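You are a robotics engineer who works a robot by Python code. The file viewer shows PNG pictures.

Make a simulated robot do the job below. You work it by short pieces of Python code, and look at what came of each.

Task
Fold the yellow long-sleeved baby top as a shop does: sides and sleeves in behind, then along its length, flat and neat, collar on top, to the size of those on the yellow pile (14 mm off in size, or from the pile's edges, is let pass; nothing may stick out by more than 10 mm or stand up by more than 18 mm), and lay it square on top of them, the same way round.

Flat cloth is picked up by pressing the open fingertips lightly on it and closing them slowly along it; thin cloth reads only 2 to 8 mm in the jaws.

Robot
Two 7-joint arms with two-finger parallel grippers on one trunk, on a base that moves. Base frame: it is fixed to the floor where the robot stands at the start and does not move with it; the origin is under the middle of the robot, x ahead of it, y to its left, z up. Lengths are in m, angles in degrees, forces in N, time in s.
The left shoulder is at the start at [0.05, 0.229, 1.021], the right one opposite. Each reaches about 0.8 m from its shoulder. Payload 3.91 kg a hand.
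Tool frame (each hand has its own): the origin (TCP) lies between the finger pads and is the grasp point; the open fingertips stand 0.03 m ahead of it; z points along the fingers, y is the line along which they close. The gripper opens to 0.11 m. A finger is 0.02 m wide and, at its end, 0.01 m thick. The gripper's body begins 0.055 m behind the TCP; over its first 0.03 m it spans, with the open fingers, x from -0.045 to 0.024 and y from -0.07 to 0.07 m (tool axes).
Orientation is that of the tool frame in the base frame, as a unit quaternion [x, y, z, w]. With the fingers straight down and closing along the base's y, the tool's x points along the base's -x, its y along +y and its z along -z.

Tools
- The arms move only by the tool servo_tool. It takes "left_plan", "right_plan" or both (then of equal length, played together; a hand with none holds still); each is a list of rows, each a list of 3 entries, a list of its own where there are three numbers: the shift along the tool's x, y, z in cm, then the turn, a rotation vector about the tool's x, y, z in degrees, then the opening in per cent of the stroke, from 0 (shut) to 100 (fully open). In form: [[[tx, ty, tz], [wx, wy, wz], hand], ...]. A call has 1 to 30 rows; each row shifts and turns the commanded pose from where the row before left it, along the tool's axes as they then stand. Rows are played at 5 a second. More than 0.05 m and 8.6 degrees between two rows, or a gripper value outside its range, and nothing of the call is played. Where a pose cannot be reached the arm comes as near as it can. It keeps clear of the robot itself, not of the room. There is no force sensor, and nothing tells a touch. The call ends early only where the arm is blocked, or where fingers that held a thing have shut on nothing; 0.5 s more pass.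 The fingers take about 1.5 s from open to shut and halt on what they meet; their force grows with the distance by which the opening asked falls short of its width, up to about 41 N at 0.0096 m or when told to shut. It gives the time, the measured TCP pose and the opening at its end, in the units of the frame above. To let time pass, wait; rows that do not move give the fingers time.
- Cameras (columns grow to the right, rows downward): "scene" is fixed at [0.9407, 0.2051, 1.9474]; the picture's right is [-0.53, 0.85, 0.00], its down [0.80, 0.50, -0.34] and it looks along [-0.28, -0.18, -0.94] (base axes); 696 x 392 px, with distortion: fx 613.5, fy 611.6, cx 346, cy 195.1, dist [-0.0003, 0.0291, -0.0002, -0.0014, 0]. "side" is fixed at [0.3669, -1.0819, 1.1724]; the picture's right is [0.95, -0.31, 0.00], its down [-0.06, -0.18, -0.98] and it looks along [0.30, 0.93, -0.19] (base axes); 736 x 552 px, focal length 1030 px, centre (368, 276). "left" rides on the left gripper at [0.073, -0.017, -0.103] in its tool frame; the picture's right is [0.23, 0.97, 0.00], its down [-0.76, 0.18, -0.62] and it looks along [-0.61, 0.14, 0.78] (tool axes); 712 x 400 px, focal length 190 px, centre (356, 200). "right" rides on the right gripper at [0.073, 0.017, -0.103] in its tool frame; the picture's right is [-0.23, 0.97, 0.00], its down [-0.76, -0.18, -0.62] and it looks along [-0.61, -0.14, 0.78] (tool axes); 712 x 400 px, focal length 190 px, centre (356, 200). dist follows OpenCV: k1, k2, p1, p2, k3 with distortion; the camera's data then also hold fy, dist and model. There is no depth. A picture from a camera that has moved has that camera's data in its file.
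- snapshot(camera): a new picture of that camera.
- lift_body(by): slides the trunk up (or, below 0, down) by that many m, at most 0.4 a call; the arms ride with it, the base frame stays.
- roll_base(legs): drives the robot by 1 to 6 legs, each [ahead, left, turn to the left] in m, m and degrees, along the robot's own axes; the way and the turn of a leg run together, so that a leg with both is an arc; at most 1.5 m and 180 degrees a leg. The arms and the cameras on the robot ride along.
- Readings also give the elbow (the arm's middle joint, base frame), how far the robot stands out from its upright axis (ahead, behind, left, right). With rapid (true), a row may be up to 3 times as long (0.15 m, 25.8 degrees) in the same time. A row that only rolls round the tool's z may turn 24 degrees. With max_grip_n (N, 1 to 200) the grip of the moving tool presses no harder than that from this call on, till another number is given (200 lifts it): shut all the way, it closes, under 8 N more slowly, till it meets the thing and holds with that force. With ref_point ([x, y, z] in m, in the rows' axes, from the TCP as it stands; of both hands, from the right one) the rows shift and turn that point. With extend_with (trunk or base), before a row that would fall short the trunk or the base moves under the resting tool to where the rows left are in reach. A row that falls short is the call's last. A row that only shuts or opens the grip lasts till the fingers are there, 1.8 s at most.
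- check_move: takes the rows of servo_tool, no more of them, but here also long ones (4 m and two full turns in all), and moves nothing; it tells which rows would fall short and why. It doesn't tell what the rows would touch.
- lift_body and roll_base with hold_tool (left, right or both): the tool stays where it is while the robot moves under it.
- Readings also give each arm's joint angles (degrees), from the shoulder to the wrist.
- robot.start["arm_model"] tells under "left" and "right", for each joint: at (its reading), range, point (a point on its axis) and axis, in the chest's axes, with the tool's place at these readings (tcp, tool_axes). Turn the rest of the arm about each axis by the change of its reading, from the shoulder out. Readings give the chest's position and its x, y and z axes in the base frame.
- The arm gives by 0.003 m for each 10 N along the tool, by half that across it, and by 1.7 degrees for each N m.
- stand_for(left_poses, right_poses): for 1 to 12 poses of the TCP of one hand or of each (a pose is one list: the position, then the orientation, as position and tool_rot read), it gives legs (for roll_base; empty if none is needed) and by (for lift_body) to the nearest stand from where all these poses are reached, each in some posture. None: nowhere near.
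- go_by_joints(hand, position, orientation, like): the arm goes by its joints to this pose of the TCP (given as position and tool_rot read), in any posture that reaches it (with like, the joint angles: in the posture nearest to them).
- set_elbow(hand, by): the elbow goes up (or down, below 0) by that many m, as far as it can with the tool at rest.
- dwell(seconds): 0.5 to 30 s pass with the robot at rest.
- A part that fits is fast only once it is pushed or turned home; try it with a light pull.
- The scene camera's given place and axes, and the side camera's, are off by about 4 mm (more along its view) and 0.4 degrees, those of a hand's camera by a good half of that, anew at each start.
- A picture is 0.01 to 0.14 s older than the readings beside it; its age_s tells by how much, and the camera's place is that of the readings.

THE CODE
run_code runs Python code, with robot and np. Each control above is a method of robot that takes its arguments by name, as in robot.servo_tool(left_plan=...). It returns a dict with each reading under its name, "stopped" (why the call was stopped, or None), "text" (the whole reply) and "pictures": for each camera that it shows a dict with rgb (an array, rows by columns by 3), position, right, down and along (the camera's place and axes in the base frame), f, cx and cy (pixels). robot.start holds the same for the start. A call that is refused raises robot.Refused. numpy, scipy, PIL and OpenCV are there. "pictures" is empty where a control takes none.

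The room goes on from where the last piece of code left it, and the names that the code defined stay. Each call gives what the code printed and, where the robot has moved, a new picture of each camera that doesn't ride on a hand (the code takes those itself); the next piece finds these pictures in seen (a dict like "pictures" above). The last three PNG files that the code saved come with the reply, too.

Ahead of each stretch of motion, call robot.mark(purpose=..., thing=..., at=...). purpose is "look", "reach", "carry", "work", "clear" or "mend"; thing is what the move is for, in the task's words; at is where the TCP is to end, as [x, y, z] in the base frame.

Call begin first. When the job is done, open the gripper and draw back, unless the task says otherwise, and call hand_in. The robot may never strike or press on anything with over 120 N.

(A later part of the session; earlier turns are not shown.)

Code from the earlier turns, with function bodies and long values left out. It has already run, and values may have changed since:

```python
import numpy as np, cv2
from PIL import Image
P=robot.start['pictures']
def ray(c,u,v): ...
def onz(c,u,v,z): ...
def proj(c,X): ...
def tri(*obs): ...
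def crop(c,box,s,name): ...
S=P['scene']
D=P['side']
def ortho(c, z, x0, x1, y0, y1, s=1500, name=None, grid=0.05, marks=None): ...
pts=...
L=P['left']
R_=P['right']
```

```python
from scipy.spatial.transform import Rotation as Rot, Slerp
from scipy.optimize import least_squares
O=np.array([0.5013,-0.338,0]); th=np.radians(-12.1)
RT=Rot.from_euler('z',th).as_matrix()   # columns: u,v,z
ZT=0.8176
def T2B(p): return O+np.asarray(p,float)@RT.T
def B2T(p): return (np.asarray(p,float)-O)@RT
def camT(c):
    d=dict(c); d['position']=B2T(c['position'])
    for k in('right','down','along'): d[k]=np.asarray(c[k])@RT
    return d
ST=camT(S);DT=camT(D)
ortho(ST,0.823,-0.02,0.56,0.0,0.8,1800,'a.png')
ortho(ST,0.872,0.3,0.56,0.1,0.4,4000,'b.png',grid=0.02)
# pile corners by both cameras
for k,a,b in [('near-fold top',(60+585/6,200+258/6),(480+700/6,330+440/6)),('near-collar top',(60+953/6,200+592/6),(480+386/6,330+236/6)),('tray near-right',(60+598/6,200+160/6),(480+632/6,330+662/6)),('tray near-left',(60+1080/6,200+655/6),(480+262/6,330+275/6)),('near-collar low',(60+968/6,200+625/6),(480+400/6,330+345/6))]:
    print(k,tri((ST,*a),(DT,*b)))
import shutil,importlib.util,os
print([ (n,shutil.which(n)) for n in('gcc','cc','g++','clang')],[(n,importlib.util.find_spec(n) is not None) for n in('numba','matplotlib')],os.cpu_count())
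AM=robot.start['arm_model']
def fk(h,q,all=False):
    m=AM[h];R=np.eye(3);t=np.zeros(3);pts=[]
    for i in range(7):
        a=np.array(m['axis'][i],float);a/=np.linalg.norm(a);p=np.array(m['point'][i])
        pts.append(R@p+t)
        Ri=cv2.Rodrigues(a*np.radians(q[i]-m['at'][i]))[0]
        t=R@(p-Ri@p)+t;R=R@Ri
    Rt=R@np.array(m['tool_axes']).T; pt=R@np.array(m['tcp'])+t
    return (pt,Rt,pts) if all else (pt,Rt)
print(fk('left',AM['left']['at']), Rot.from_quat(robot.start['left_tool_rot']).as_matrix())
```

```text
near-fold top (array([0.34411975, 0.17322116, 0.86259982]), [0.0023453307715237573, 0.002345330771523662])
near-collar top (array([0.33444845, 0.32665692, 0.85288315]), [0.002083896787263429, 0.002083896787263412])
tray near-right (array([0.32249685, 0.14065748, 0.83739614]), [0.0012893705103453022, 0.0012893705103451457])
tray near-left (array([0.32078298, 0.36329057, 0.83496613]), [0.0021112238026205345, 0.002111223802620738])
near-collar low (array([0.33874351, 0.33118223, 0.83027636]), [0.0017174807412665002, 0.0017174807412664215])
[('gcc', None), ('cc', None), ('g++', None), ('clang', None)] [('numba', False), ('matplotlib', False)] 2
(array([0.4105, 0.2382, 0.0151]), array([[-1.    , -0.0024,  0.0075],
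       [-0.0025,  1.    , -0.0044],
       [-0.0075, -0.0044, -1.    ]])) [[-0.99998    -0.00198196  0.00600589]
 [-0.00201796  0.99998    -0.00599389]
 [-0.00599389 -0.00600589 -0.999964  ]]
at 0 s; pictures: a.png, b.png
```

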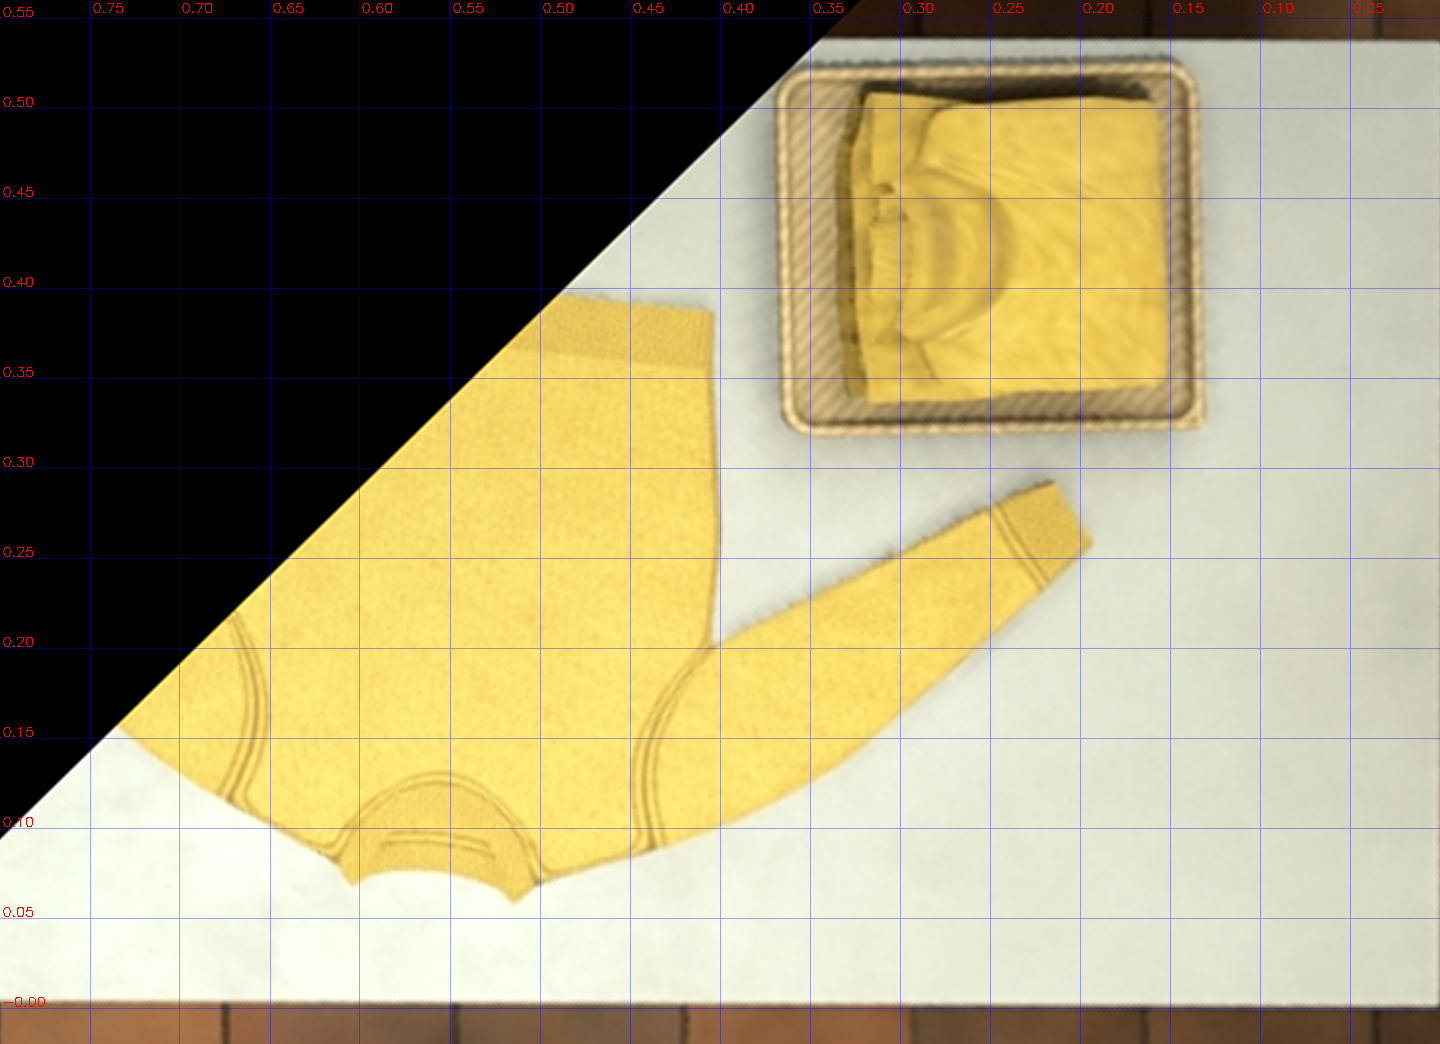

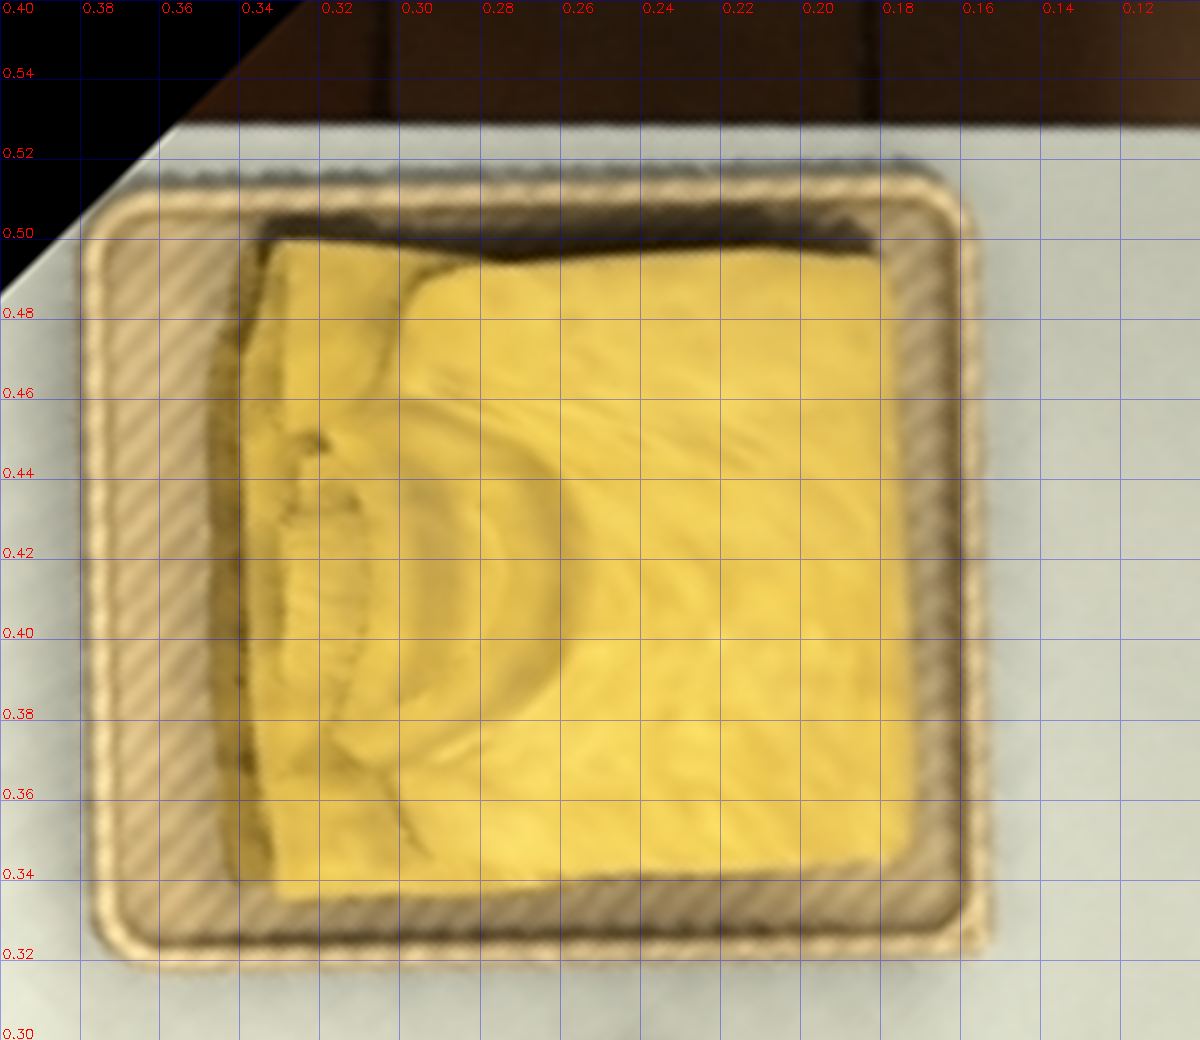

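```python
def ik(h,p,R,q0=None,w=0.002):
    m=AM[h];lo=np.array(m['range'])[:,0]+3;hi=np.array(m['range'])[:,1]-3
    q0=np.array(m['at']) if q0 is None else np.array(q0)
    q0=np.clip(q0,lo+.1,hi-.1)
    def f(q):
        pp,RR=fk(h,q)
        return np.r_[(pp-p)*100,cv2.Rodrigues(RR@R.T)[0].ravel()*20,w*(q-q0)]
    s=least_squares(f,q0,bounds=(lo,hi),max_nfev=60)
    pp,RR=fk(h,s.x)
    return s.x,np.linalg.norm(pp-p),np.degrees(np.linalg.norm(cv2.Rodrigues(RR@R.T)[0]))
R0=np.diag([-1.,1,-1])
def Rz(a): return Rot.from_euler('z',a,degrees=True).as_matrix()
def ori(yaw,lean=0,roll=0):
    # table-frame orientation: yaw about vertical from default (closing along v, camera toward -u);
    # lean: about closing axis, + = body leans to camera side ; roll: about tool x, + = body leans to tool +y side
    return Rz(yaw)@R0@Rot.from_euler('x',roll,degrees=True).as_matrix()@Rot.from_euler('y',-lean,degrees=True).as_matrix()
o=ori(0,30);print(o[:,2]); o=ori(0,0,30);print(o[:,2])
def test(h,stand,poses,q=None):
    bu,bv,hd,zc=stand
    for p,R in poses:
        pc=Rz(-hd)@(np.array(p)-[bu,bv,zc]);Rc=Rz(-hd)@R
        q,e,a=ik(h,pc,Rc,q)
        el=fk(h,q,True)[2][3]
        print(h,np.round(p,3),np.round(q),'err %.4f %.1f'%(e,a),'elb',np.round(el,2))
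    return q
st=(-0.27,0.52,0,1.12)
test('left',st,[((0.10,0.64,0.85),ori(84,-15)),((0.02,0.6,1.16),ori(90,-15)),((-0.03,0.58,1.13),ori(90,-15)),((0.33,0.57,0.86),ori(90,-15))])
test('right',st,[((0.08,0.47,0.85),ori(-96,-15)),((0.02,0.43,1.16),ori(-90,-15)),((-0.03,0.40,1.13),ori(-90,-15)),((0.33,0.40,0.86),ori(-90,-15))])
print(B2T([0,0,0]),B2T(robot.start['left_position']),B2T(robot.start['right_position']))
```

```text
[ 0.5        0.        -0.8660254]
[ 0.        -0.5       -0.8660254]
left [0.1  0.64 0.85] [ 101.   43. -120.  120.  -88.   52.  -24.] err 0.0000 0.0 elb [0.29 0.43 0.04]
left [0.02 0.6  1.16] [135.  41. -92. 119. -44.  82. -10.] err 0.0000 0.0 elb [0.22 0.42 0.17]
left [-0.03  0.58  1.13] [137.  39. -91. 130. -44.  74.  -0.] err 0.0000 0.0 elb [0.22 0.41 0.18]
left [0.33 0.57 0.86] [  91.   10. -110.   50.  -63.   66.  -56.] err 0.0000 0.0 elb [ 0.36  0.26 -0.  ]
right [0.08 0.47 0.85] [  77.   36.  -93.  121. -105.   71.    2.] err 0.0000 0.0 elb [ 0.3  -0.4  -0.06]
right [0.02 0.43 1.16] [110.  39. -63. 120. -55.  98.   2.] err 0.0000 0.0 elb [ 0.28 -0.41  0.09]
right [-0.03  0.4   1.13] [108.  48. -61. 134. -51.  95.   6.] err 0.0000 0.0 elb [ 0.26 -0.45  0.08]
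right [0.33 0.4  0.86] [ 81.  21. -88.  56. -83.  76. -58.] err 0.0000 0.0 elb [ 0.34 -0.32 -0.04]
[-0.56101381  0.22540895  0.        ] [-0.20966271  0.54434437  1.0364    ] [-0.14654014  0.17977652  0.9792    ]
at 0 s; pictures: none, as the robot has not moved
```

```python
for zc in (1.02,1.10):
    st=(-0.27,0.52,0,zc);print(zc)
    test('left',st,[((0.11,0.655,0.85),ori(84,-5)),((0.02,0.6,1.18),ori(90,-5)),((-0.03,0.58,1.14),ori(90,-5)),((0.33,0.58,0.86),ori(90,-5))])
    test('right',st,[((0.09,0.46,0.85),ori(-96,-5)),((0.02,0.41,1.18),ori(-90,-5)),((-0.03,0.39,1.14),ori(-90,-5)),((0.33,0.39,0.86),ori(-90,-5))])
st=(-0.23,0.25,0,1.10)
test('left',st,[((0.48,0.33,1.2),ori(0,30)),((0.48,0.33,0.93),ori(0,30)),((0.48,0.12,0.97),ori(0,30))])
test('right',st,[((0.36,0.33,1.2),ori(0,65)),((0.36,0.33,0.93),ori(0,65)),((0.36,0.12,0.97),ori(0,65))])
print(robot.stand_for.__doc__, robot.check_move.__doc__)
```

```text
1.02
left [0.11  0.655 0.85 ] [ 124.   37. -126.  120.  -69.   62.  -27.] err 0.0000 0.0 elb [0.27 0.4  0.14]
left [0.02 0.6  1.18] [ 154.   28. -101.   94.  -30.  101.  -21.] err 0.0000 0.0 elb [0.18 0.36 0.25]
left [-0.03  0.58  1.14] [157.  29. -99. 107. -27.  92. -13.] err 0.0000 0.0 elb [0.16 0.36 0.26]
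left [0.33 0.58 0.86] [ 106.    5. -122.   49.  -53.   76.  -55.] err 0.0000 0.0 elb [0.35 0.24 0.08]
right [0.09 0.46 0.85] [ 104.   31. -101.  119.  -81.   76.    2.] err 0.0000 0.0 elb [ 0.32 -0.37  0.06]
right [0.02 0.41 1.18] [137.  33. -78.  97. -41. 112.  -9.] err 0.0000 0.0 elb [ 0.23 -0.38  0.2 ]
right [-0.03  0.39  1.14] [137.  41. -77. 113. -36. 107.  -3.] err 0.0000 0.0 elb [ 0.21 -0.42  0.18]
right [0.33 0.39 0.86] [ 100.   18. -104.   56.  -72.   83.  -54.] err 0.0000 0.0 elb [ 0.35 -0.31  0.05]
1.1
left [0.11  0.655 0.85 ] [ 106.   39. -121.  119.  -86.   61.  -21.] err 0.0000 0.0 elb [0.29 0.41 0.06]
left [0.02 0.6  1.18] [141.  33. -93. 110. -41.  94. -11.] err 0.0000 0.0 elb [0.22 0.38 0.21]
left [-0.03  0.58  1.14] [141.  32. -90. 121. -39.  85.  -1.] err 0.0000 0.0 elb [0.22 0.38 0.21]
left [0.33 0.58 0.86] [  95.    6. -115.   48.  -66.   72.  -53.] err 0.0000 0.0 elb [0.36 0.24 0.02]
right [0.09 0.46 0.85] [ 87.  31. -99. 118. -97.  77.   3.] err 0.0000 0.0 elb [ 0.33 -0.37 -0.02]
right [0.02 0.41 1.18] [121.  36. -69. 112. -49. 108.  -1.] err 0.0000 0.0 elb [ 0.27 -0.4   0.14]
right [-0.03  0.39  1.14] [118.  43. -65. 127. -46. 104.   7.] err 0.0000 0.0 elb [ 0.26 -0.43  0.12]
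right [0.33 0.39 0.86] [ 88.  19. -96.  56. -84.  80. -54.] err 0.0000 0.0 elb [ 0.35 -0.31 -0.01]
left [0.48 0.33 1.2 ] [ 116.  -10. -109.    8.  -72.   80. -163.] err 0.0160 4.3 elb [0.32 0.16 0.13]
left [0.48 0.33 0.93] [  99.    3. -119.   42.  -82.   55. -139.] err 0.0000 0.0 elb [0.36 0.23 0.04]
left [0.48 0.12 0.97] [  92.  -20.  -90.   23. -110.   61. -133.] err 0.0385 9.0 elb [0.33 0.1  0.01]
right [0.36 0.33 1.2 ] [ 124.   -2. -101.   73. -118.   73.  -98.] err 0.0000 0.0 elb [ 0.31 -0.2   0.17]
right [0.36 0.33 0.93] [  99.   -5. -118.   81. -146.   71.  -69.] err 0.0000 0.0 elb [ 0.35 -0.18  0.04]
right [0.36 0.12 0.97] [ 111.   31. -125.  110. -154.   62.  -71.] err 0.0000 0.0 elb [ 0.31 -0.38  0.09]
None None
at 0 s; pictures: none, as the robot has not moved
```

```python
last={}
def upd(r):
    for k,v in r.items():
        if k not in('pictures','text'): last[k]=v
    return r
def pose(h):
    return B2T(last[h+'_position']), RT.T@Rot.from_quat(last[h+'_tool_rot']).as_matrix()
def stand():
    x,y,hd=last['robot x, y, heading']; p=B2T([x,y,0]); return (p[0],p[1],hd+12.1,last['chest position'][2])
def show():
    print('t',last.get('clock'),'stopped',last.get('stopped'),'stand',np.round(stand(),3))
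    for h in('left','right'):
        p,R=pose(h); print(h,np.round(p,4),'z',np.round(R[:,2],3),'y',np.round(R[:,1],3),'w',last[h+'_grip_width'],last[h+'_joint angles'])
upd(robot.start)
def leg_to(u,v,hd):
    bu,bv,h0,_=stand(); d=(Rz(-h0)@np.array([u-bu,v-bv,0]))[:2]; t=np.radians(hd-h0)
    if abs(t)>1e-3:
        V=np.array([[np.sin(t),-(1-np.cos(t))],[1-np.cos(t),np.sin(t)]])/t; d=np.linalg.solve(V,d)
    return [float(d[0]),float(d[1]),float(hd-h0)]
lg=leg_to(-0.27,0.51,0);print(lg)
robot.mark(purpose='reach',thing='yellow baby top',at=T2B([0.08,0.7,1.1]).tolist())
upd(robot.lift_body(by=0.08))
r=upd(robot.roll_base(legs=[lg]));print(r['text']);show()
```

```text
[0.32046949071844494, 0.25296214512527027, -12.2]
clock: 4.6
left_position: [0.7868, 0.3785, 1.1163]
left_tool_rot: [0.098, 0.995, -0.002, 0.003]
left_grip_width: 0.11
left_joint angles: [135.5, 49.6, -110.7, 102.2, -59.3, 98.5, -130.1]
left_elbow: [0.6289, 0.6301, 1.2491]
right_position: [0.6985, 0.0189, 1.0592]
right_tool_rot: [0.098, 0.995, 0.004, 0.003]
right_grip_width: 0.11
right_joint angles: [113.4, 38.9, -90.2, 108.9, -68.0, 97.1, -108.9]
right_elbow: [0.533, -0.2291, 1.202]
trunk travel left (down, up): [-0.321, 0.182]
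robot x, y, heading: [0.3336, 0.2252, -11.5]
stands out: [0.46, 0.3, 0.52, 0.47]
chest position: [0.3366, 0.2268, 1.1008]
chest axes: [[0.98, -0.1989, 0.0], [0.1989, 0.98, 0.0002], [0.0, -0.0002, 1.0]]
t 4.6 stopped None stand [-0.282  0.516  0.6    1.101]
left [0.129  0.7604 1.1163] z [ 0.006 -0.003 -1.   ] y [-0.015  1.    -0.003] w 0.11 [135.5, 49.6, -110.7, 102.2, -59.3, 98.5, -130.1]
right [0.118  0.3903 1.0592] z [ 0.005  0.009 -1.   ] y [-0.015  1.     0.009] w 0.11 [113.4, 38.9, -90.2, 108.9, -68.0, 97.1, -108.9]
at 5 s; pictures: scene, side
```

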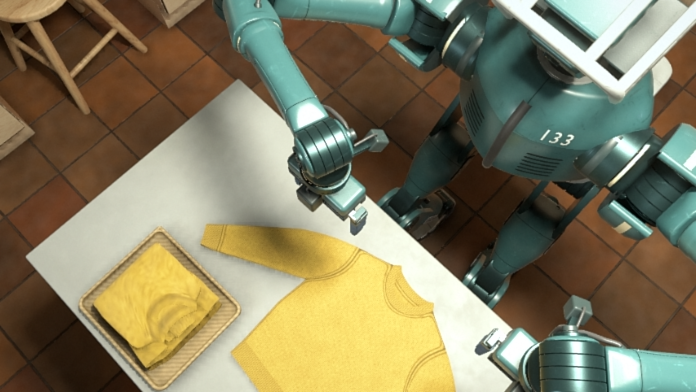

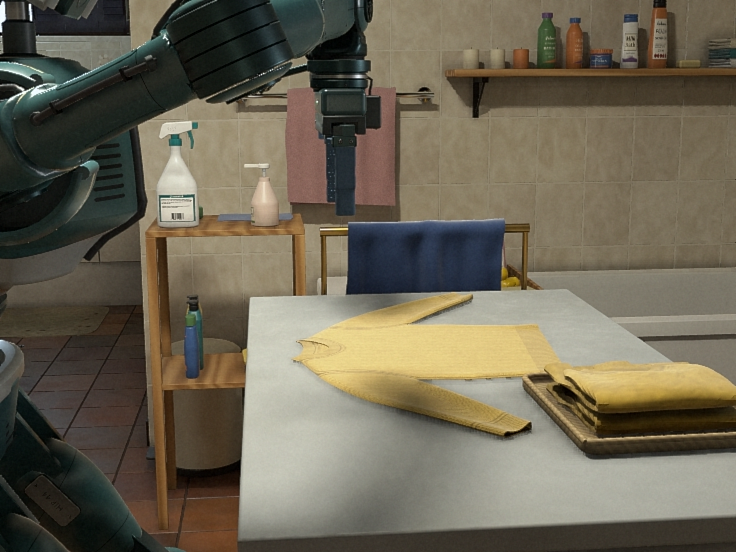

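```python
cmd={}
def sync(*hs):
    for h in hs or('left','right'):
        p,R=pose(h); cmd[h]=(p,R,cmd[h][2] if h in cmd else last[h+'_grip_width'])
sync()
def ease(n,kind='s'):
    t=np.arange(1,n+1)/n
    if kind=='l': return t
    if kind=='in': return t**1.6
    if kind=='out': return 1-(1-t)**1.6
    return 0.45*t+0.55*(1-np.cos(np.pi*t))/2
from scipy.interpolate import PchipInterpolator, CubicSpline
def path(h,wps,n,kind='s',start=None,knots=None):
    """smooth path through waypoints (p,R,w), None = as before; gives n absolute poses"""
    cur=start or cmd[h]; W=[cur]
    for w in wps:
        W.append(tuple((np.array(a,float) if i<2 else a) if a is not None else W[-1][i] for i,a in enumerate(w)))
    if knots is None:
        d=[max(np.linalg.norm(b[0]-a[0]),np.linalg.norm(cv2.Rodrigues(a[1].T@b[1])[0])*0.25,1e-4) for a,b in zip(W,W[1:])]
        s=np.r_[0,np.cumsum(d)]/sum(d)
    else: s=np.r_[0,knots]
    t=np.clip(ease(n,kind),0,1)
    ps=PchipInterpolator(s,np.array([w[0] for w in W]))(t)
    Rs=Slerp(s,Rot.from_matrix([w[1] for w in W]))(np.clip(t,0,s[-1])).as_matrix()
    ws=np.interp(t,s,[w[2] for w in W])
    return [(ps[i],Rs[i],float(ws[i])) for i in range(n)]
def torows(h,seq):
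    p,R,_=cmd[h];rows=[]
    for q,Q,w in seq:
        rows.append([(R.T@(q-p)*100).tolist(),np.degrees(Rot.from_matrix(R.T@Q).as_rotvec()).tolist(),float(np.clip(w/0.11*100,0,100))]);p,R=q,Q
    return rows
def plans(left,right):
    kw={}
    if left: kw['left_plan']=torows('left',left)
    if right: kw['right_plan']=torows('right',right)
    return kw
def check(left=None,right=None):
    kw=plans(left,right)
    for k,v in kw.items(): print(k,len(v),'max step cm %.1f deg %.1f'%(max(np.linalg.norm(r[0]) for r in v),max(np.linalg.norm(r[1]) for r in v)))
    print(robot.check_move(**kw)['text'])
def go(left=None,right=None,quiet=False,**k):
    r=upd(robot.servo_tool(**plans(left,right),**k))
    for h,s in(('left',left),('right',right)):
        if s:
            cmd[h]=s[-1]; p,R=pose(h)
            print(h,'off mm',np.round((p-s[-1][0])*1000,1),'deg %.1f'%np.degrees(np.linalg.norm(cv2.Rodrigues(R.T@s[-1][1])[0])),'w',last[h+'_grip_width'])
    if r['stopped']: print('STOPPED',r['stopped'],r['text'])
    return r
def mark(purpose,p,thing='yellow baby top'): robot.mark(purpose=purpose,thing=thing,at=T2B(p).tolist())
def snap(n):
    r=robot.snapshot(camera=n); return camT(r['pictures'][n])
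def big(c,s,name): Image.fromarray(c['rgb']).resize((int(c['rgb'].shape[1]*s),int(c['rgb'].shape[0]*s)),Image.BICUBIC).save(name)
ax=np.array([0.9945,-0.1045,0])
gL=np.array([0.1064,0.654,0])+0.02*ax; gR=np.array([0.081,0.465,0])+0.02*ax
Z=np.array([0,0,1.])
sl=path('left',[(gL+Z*0.872,ori(84,-4),0.04)],14)
sr=path('right',[(gR+Z*0.872,ori(-96,-4),0.04)],14)
check(sl,sr)
```

```text
left_plan 14 max step cm 2.5 deg 7.8
right_plan 14 max step cm 1.9 deg 9.0
every row is in reach
at 5 s; pictures: scene, side
```

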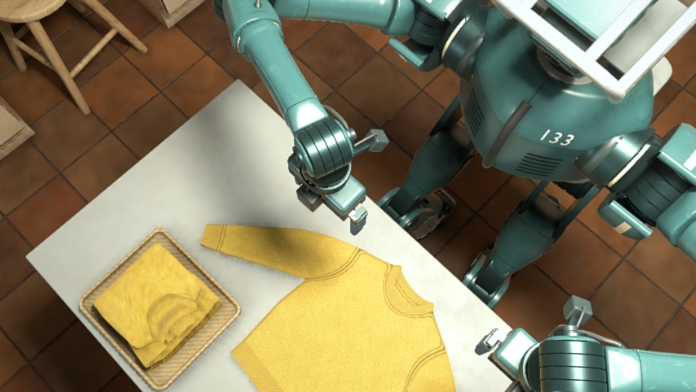

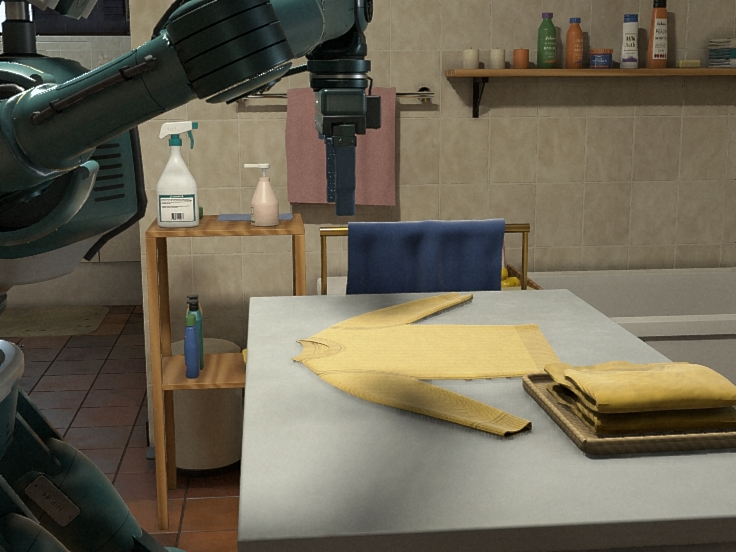

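```python
p,R=pose('right')
print(proj(ST,p+R@np.array([0.073,0.017,-0.103])),proj(ST,p+R@np.array([0.10,0.017,-0.12])))
sl=path('left',[(gL+Z*0.872,ori(84,-6),0.04)],15)
sr=path('right',[(gR+Z*0.872,ori(-96,-6),0.04)],15)
mark('reach',gL+Z*0.85)
go(sl,sr);show()
cl=snap('left');cr=snap('right');cd=snap('side')
big(cl,2,'a.png');big(cr,2,'b.png')
def tips(h):
    p,R=pose(h);w=last[h+'_grip_width']
    return np.array([p+R@np.array([sx*0.01,sy*(w/2+t),0.03]) for sy in(-1,1) for t in(0,0.01) for sx in(-1,1)])
def cropm(c,box,s,name,pts=None):
    im=np.array(Image.fromarray(c['rgb']).crop(box).resize(((box[2]-box[0])*s,(box[3]-box[1])*s),Image.BICUBIC))
    if pts is not None:
        for u,v in proj(c,pts): cv2.circle(im,(int((u+.5-box[0])*s),int((v+.5-box[1])*s)),3,(255,0,0),-1)
    Image.fromarray(im).save(name)
cropm(cd,(270,280,430,400),8,'c.png',np.r_[tips('left'),tips('right')])
```

```text
[[370.41042935 150.15593208]] [[384.09861182 132.1502723 ]]
left off mm [ 0.2  0.1 -0.1] deg 0.4 w 0.0395
right off mm [-0.   0.7  0.2] deg 0.3 w 0.0393
t 8.2 stopped None stand [-0.282  0.516  0.6    1.101]
left [0.1264 0.652  0.8719] z [-0.017 -0.106 -0.994] y [-0.995  0.102  0.006] w 0.0395 [113.5, 34.8, -126.5, 112.8, -75.9, 57.3, -29.1]
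right [0.1009 0.4636 0.8722] z [ 0.008  0.102 -0.995] y [ 0.995 -0.1   -0.002] w 0.0393 [99.5, 29.2, -108.2, 114.8, -87.9, 68.4, 0.4]
at 8 s; pictures: scene, side, a.png, b.png, c.png
```

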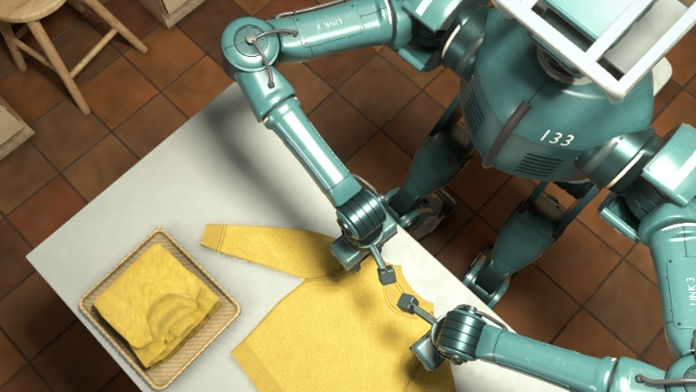

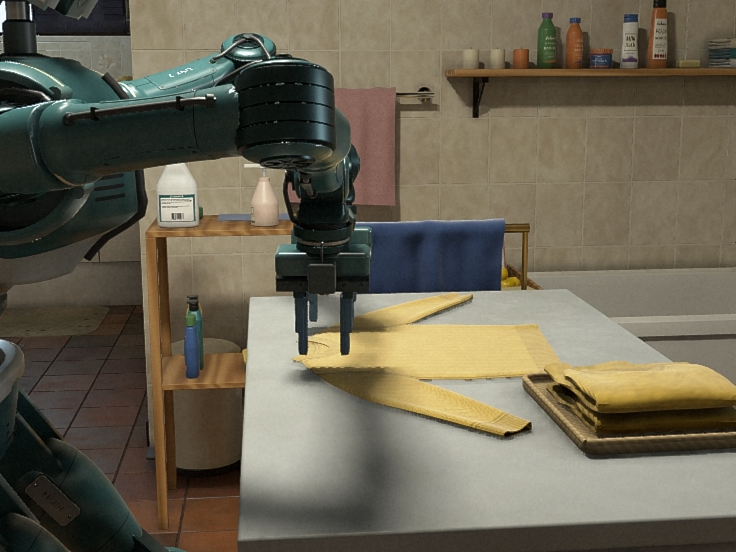

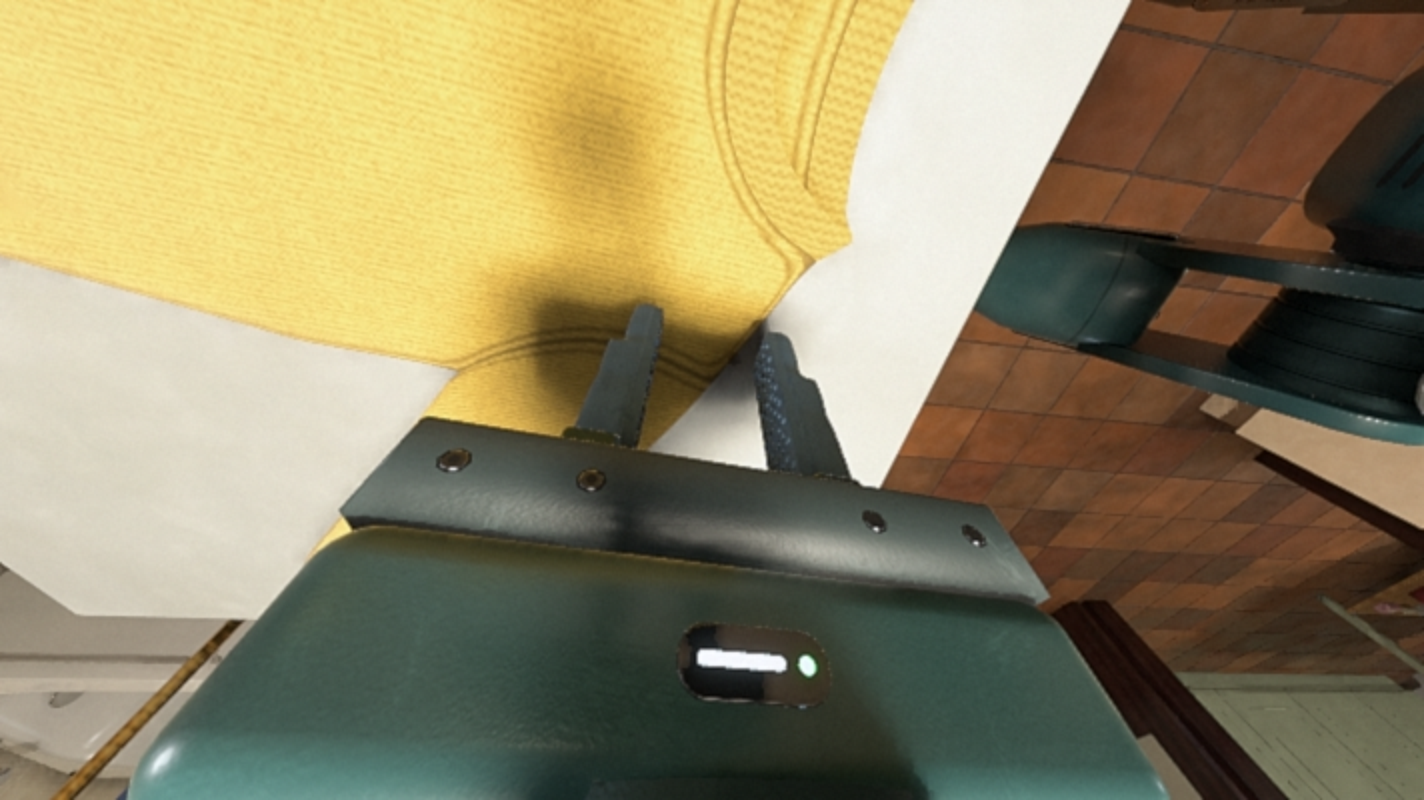

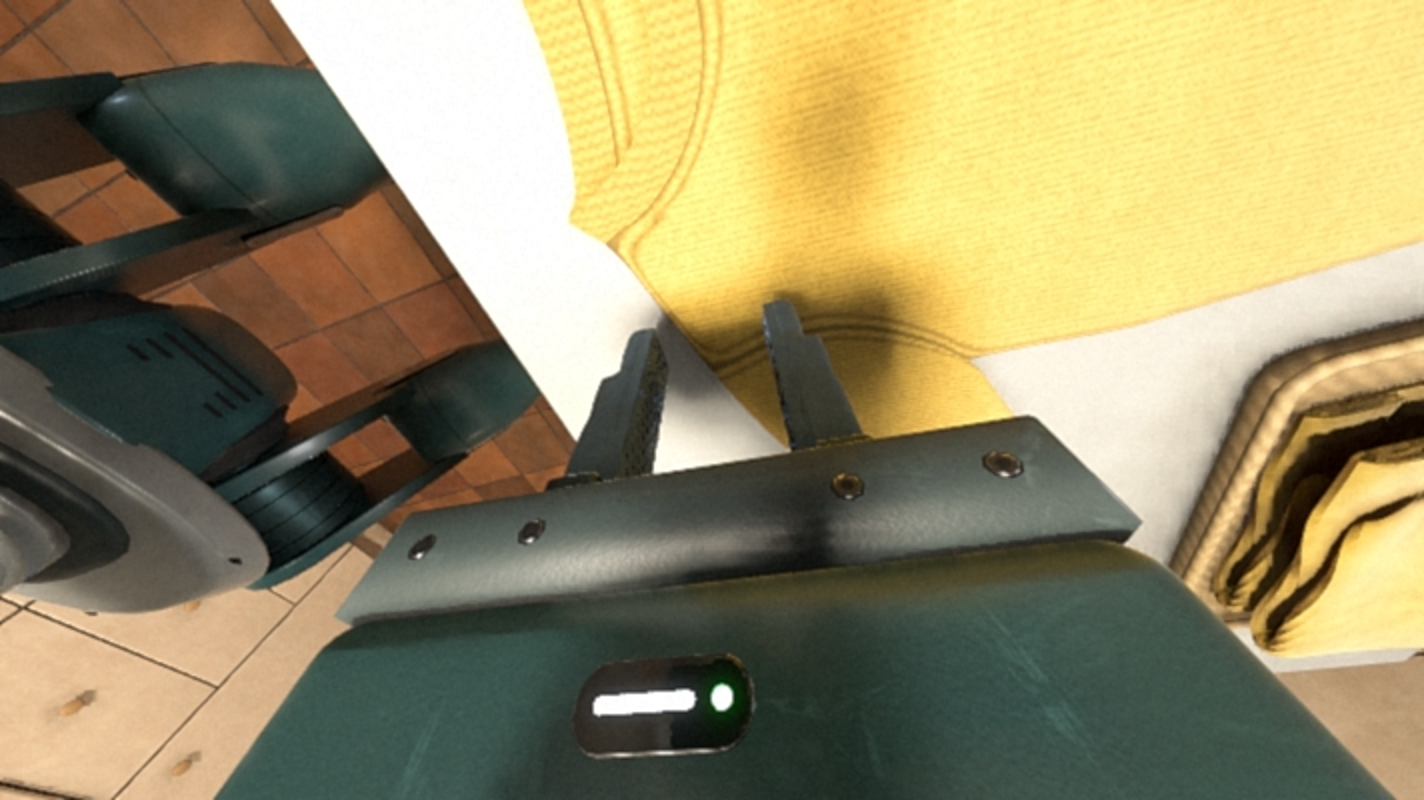

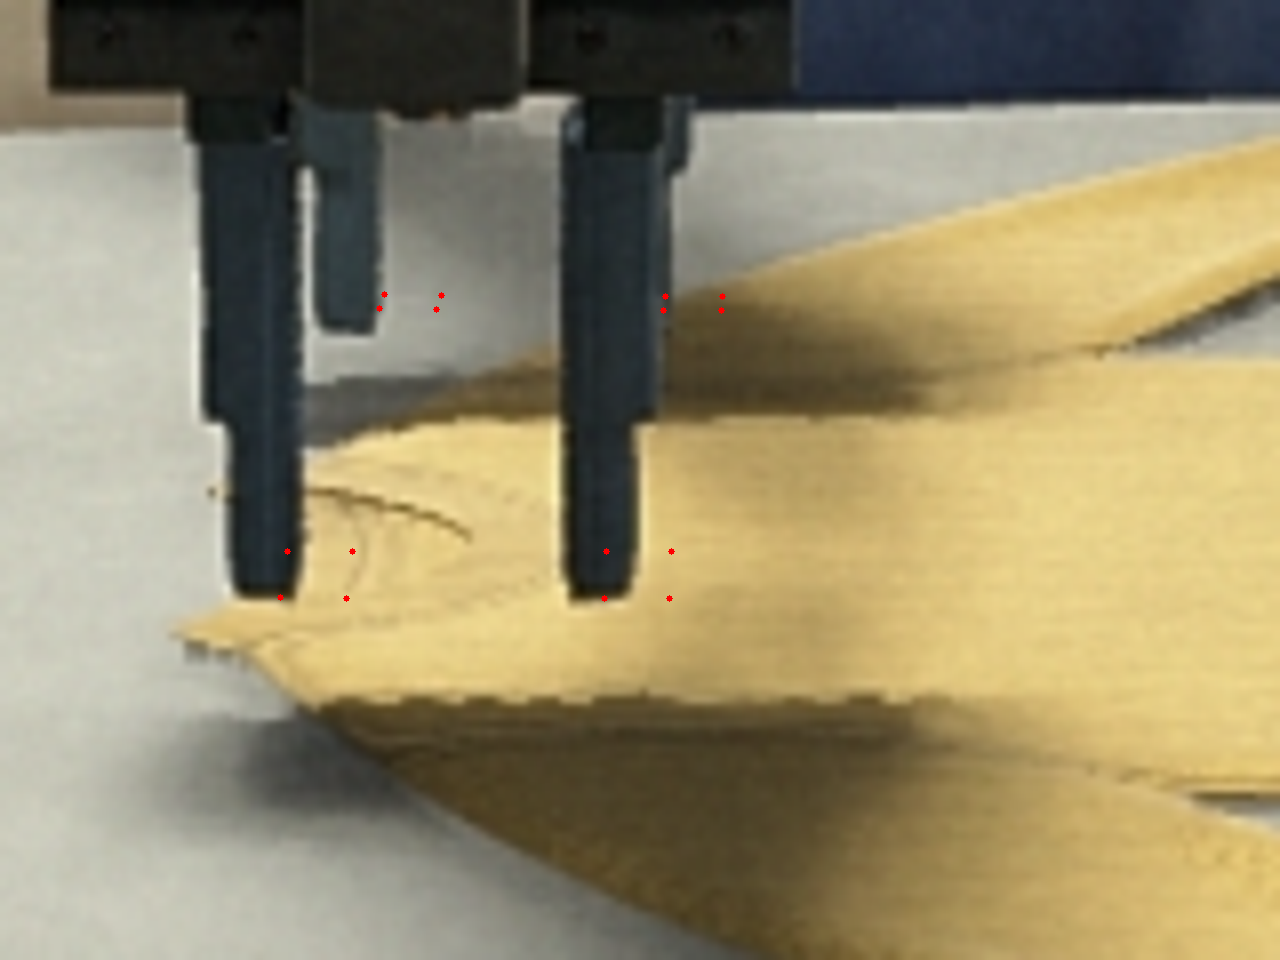

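```python
for nm,c,pts in(('R',cr,[(570,221),(611,246),(717,371),(972,358)]),('L',cl,[(852,241),(816,262),(714,380),(457,371)])):
    for u,v in pts: print(nm,np.round(onz(c,u/2-.25,v/2-.25,0.821),4))
print('edge R',[np.round(onz(cr,u/2,v/2,ZT),4) for u,v in[(271,0),(384,168),(536,374)]])
print('edge L',[np.round(onz(cl,u/2,v/2,ZT),4) for u,v in[(1130,0),(1013,230),(886,483)]])
a=ortho(cl,0.821,-0.02,0.45,0.55,0.75,2000,marks=tips('left'))
b=ortho(cr,0.821,-0.02,0.45,0.35,0.55,2000,marks=tips('right'))
Image.fromarray(np.hstack([a,b])).save('a.png')
cropm(cr,(280,120,440,240),6,'b.png',tips('right'))
cropm(cl,(280,120,440,240),6,'c.png',tips('left'))
```

```text
R [0.0607 0.5232 0.821 ]
R [0.0717 0.5098 0.821 ]
R [0.0942 0.4428 0.821 ]
R [0.2079 0.413  0.821 ]
L [0.0728 0.6102 0.821 ]
L [0.085  0.6199 0.821 ]
L [0.1196 0.6799 0.821 ]
L [0.2404 0.6883 0.821 ]
edge R [array([0.0026, 0.6087, 0.8176]), array([0.002 , 0.5615, 0.8176]), array([0.0072, 0.4671, 0.8176])]
edge L [array([0.0066, 0.5314, 0.8176]), array([0.0064, 0.5987, 0.8176]), array([0.005 , 0.7423, 0.8176])]
Traceback (most recent call last):
  File "code11", line 6, in <module>
    a=ortho(cl,0.821,-0.02,0.45,0.55,0.75,2000,marks=tips('left'))
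  File "code3", line 19, in ortho
    for m in marks or []:
             ^^^^^^^^^^^
ValueError: The truth value of an array with more than one element is ambiguous. Use a.any() or a.all()
at 8 s; pictures: none, as the robot has not moved
```

```python
a=ortho(cl,0.821,-0.02,0.45,0.55,0.75,2000,marks=list(tips('left')))
b=ortho(cr,0.821,-0.02,0.45,0.35,0.55,2000,marks=list(tips('right')))
Image.fromarray(np.hstack([a,b])).save('a.png')
cropm(cr,(280,120,440,240),6,'b.png',tips('right'))
cropm(cl,(280,120,440,240),6,'c.png',tips('left'))
```

```text
at 8 s; pictures: a.png, b.png, c.png
```

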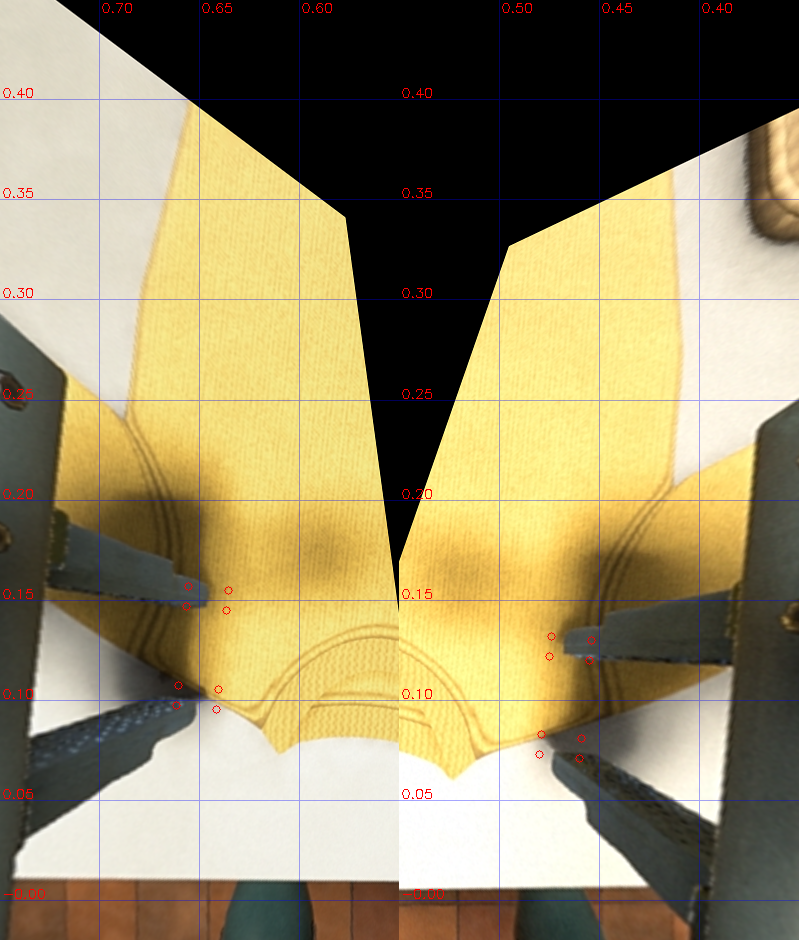

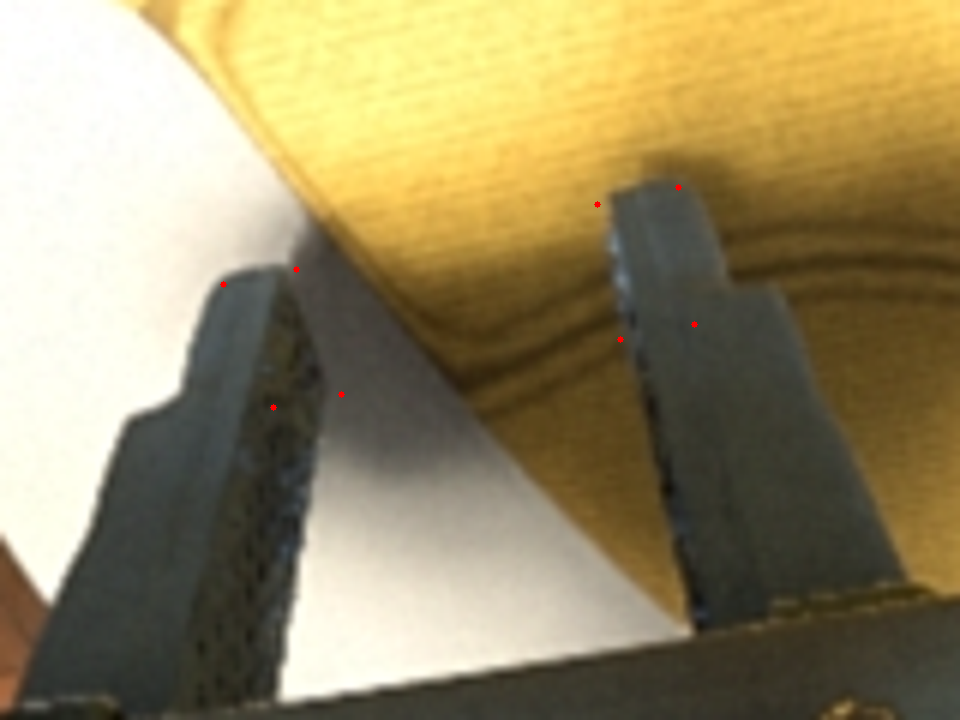

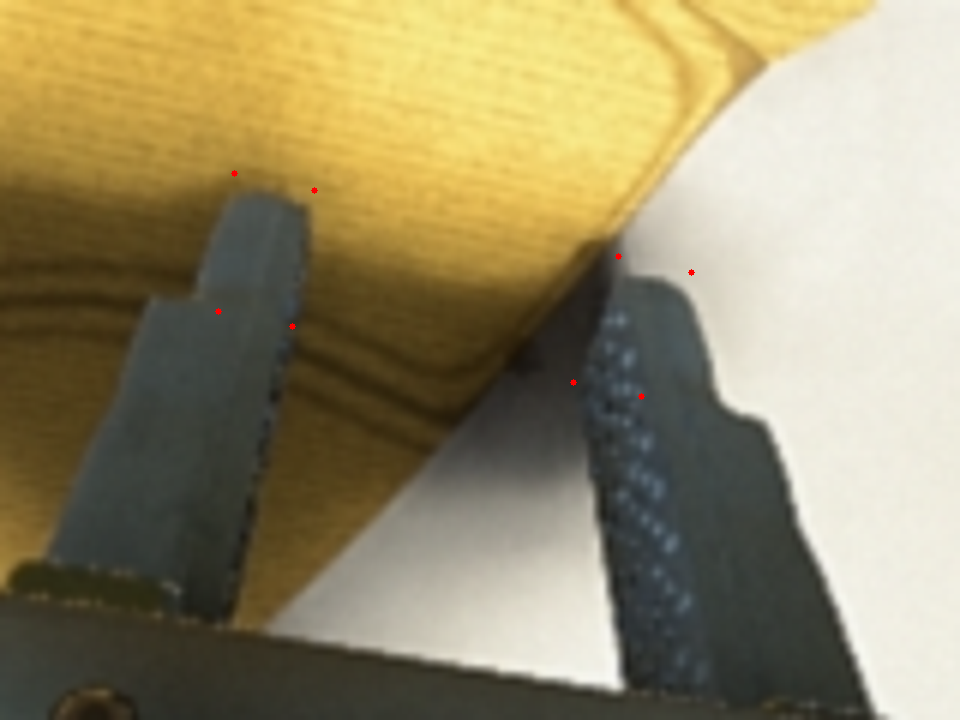

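```python
gL=np.array([0.131,0.659,0]);gR=np.array([0.108,0.465,0])
go(path('left',[(gL+Z*0.850,None,None)],4,'out'),path('right',[(gR+Z*0.850,None,None)],4,'out'));show()
cd=snap('side');cl=snap('left');cr=snap('right')
cropm(cd,(270,290,430,400),8,'c.png')
cropm(cr,(280,100,440,220),6,'b.png')
cropm(cl,(280,100,440,220),6,'a.png')
```

```text
left off mm [ 0.7 -1.9  5.8] deg 0.6 w 0.0393
right off mm [-0.5  0.1  2.1] deg 0.3 w 0.0393
t 9.4 stopped None stand [-0.282  0.516  0.6    1.101]
left [0.1317 0.6571 0.8558] z [-0.002 -0.106 -0.994] y [-0.994  0.107 -0.01 ] w 0.0393 [109.0, 36.6, -124.2, 111.8, -80.4, 58.2, -29.1]
right [0.1075 0.4651 0.8521] z [ 0.011  0.102 -0.995] y [ 0.995 -0.1    0.001] w 0.0393 [97.2, 28.1, -109.5, 112.5, -90.2, 66.9, -0.3]
at 10 s; pictures: scene, side, c.png, b.png, a.png
```

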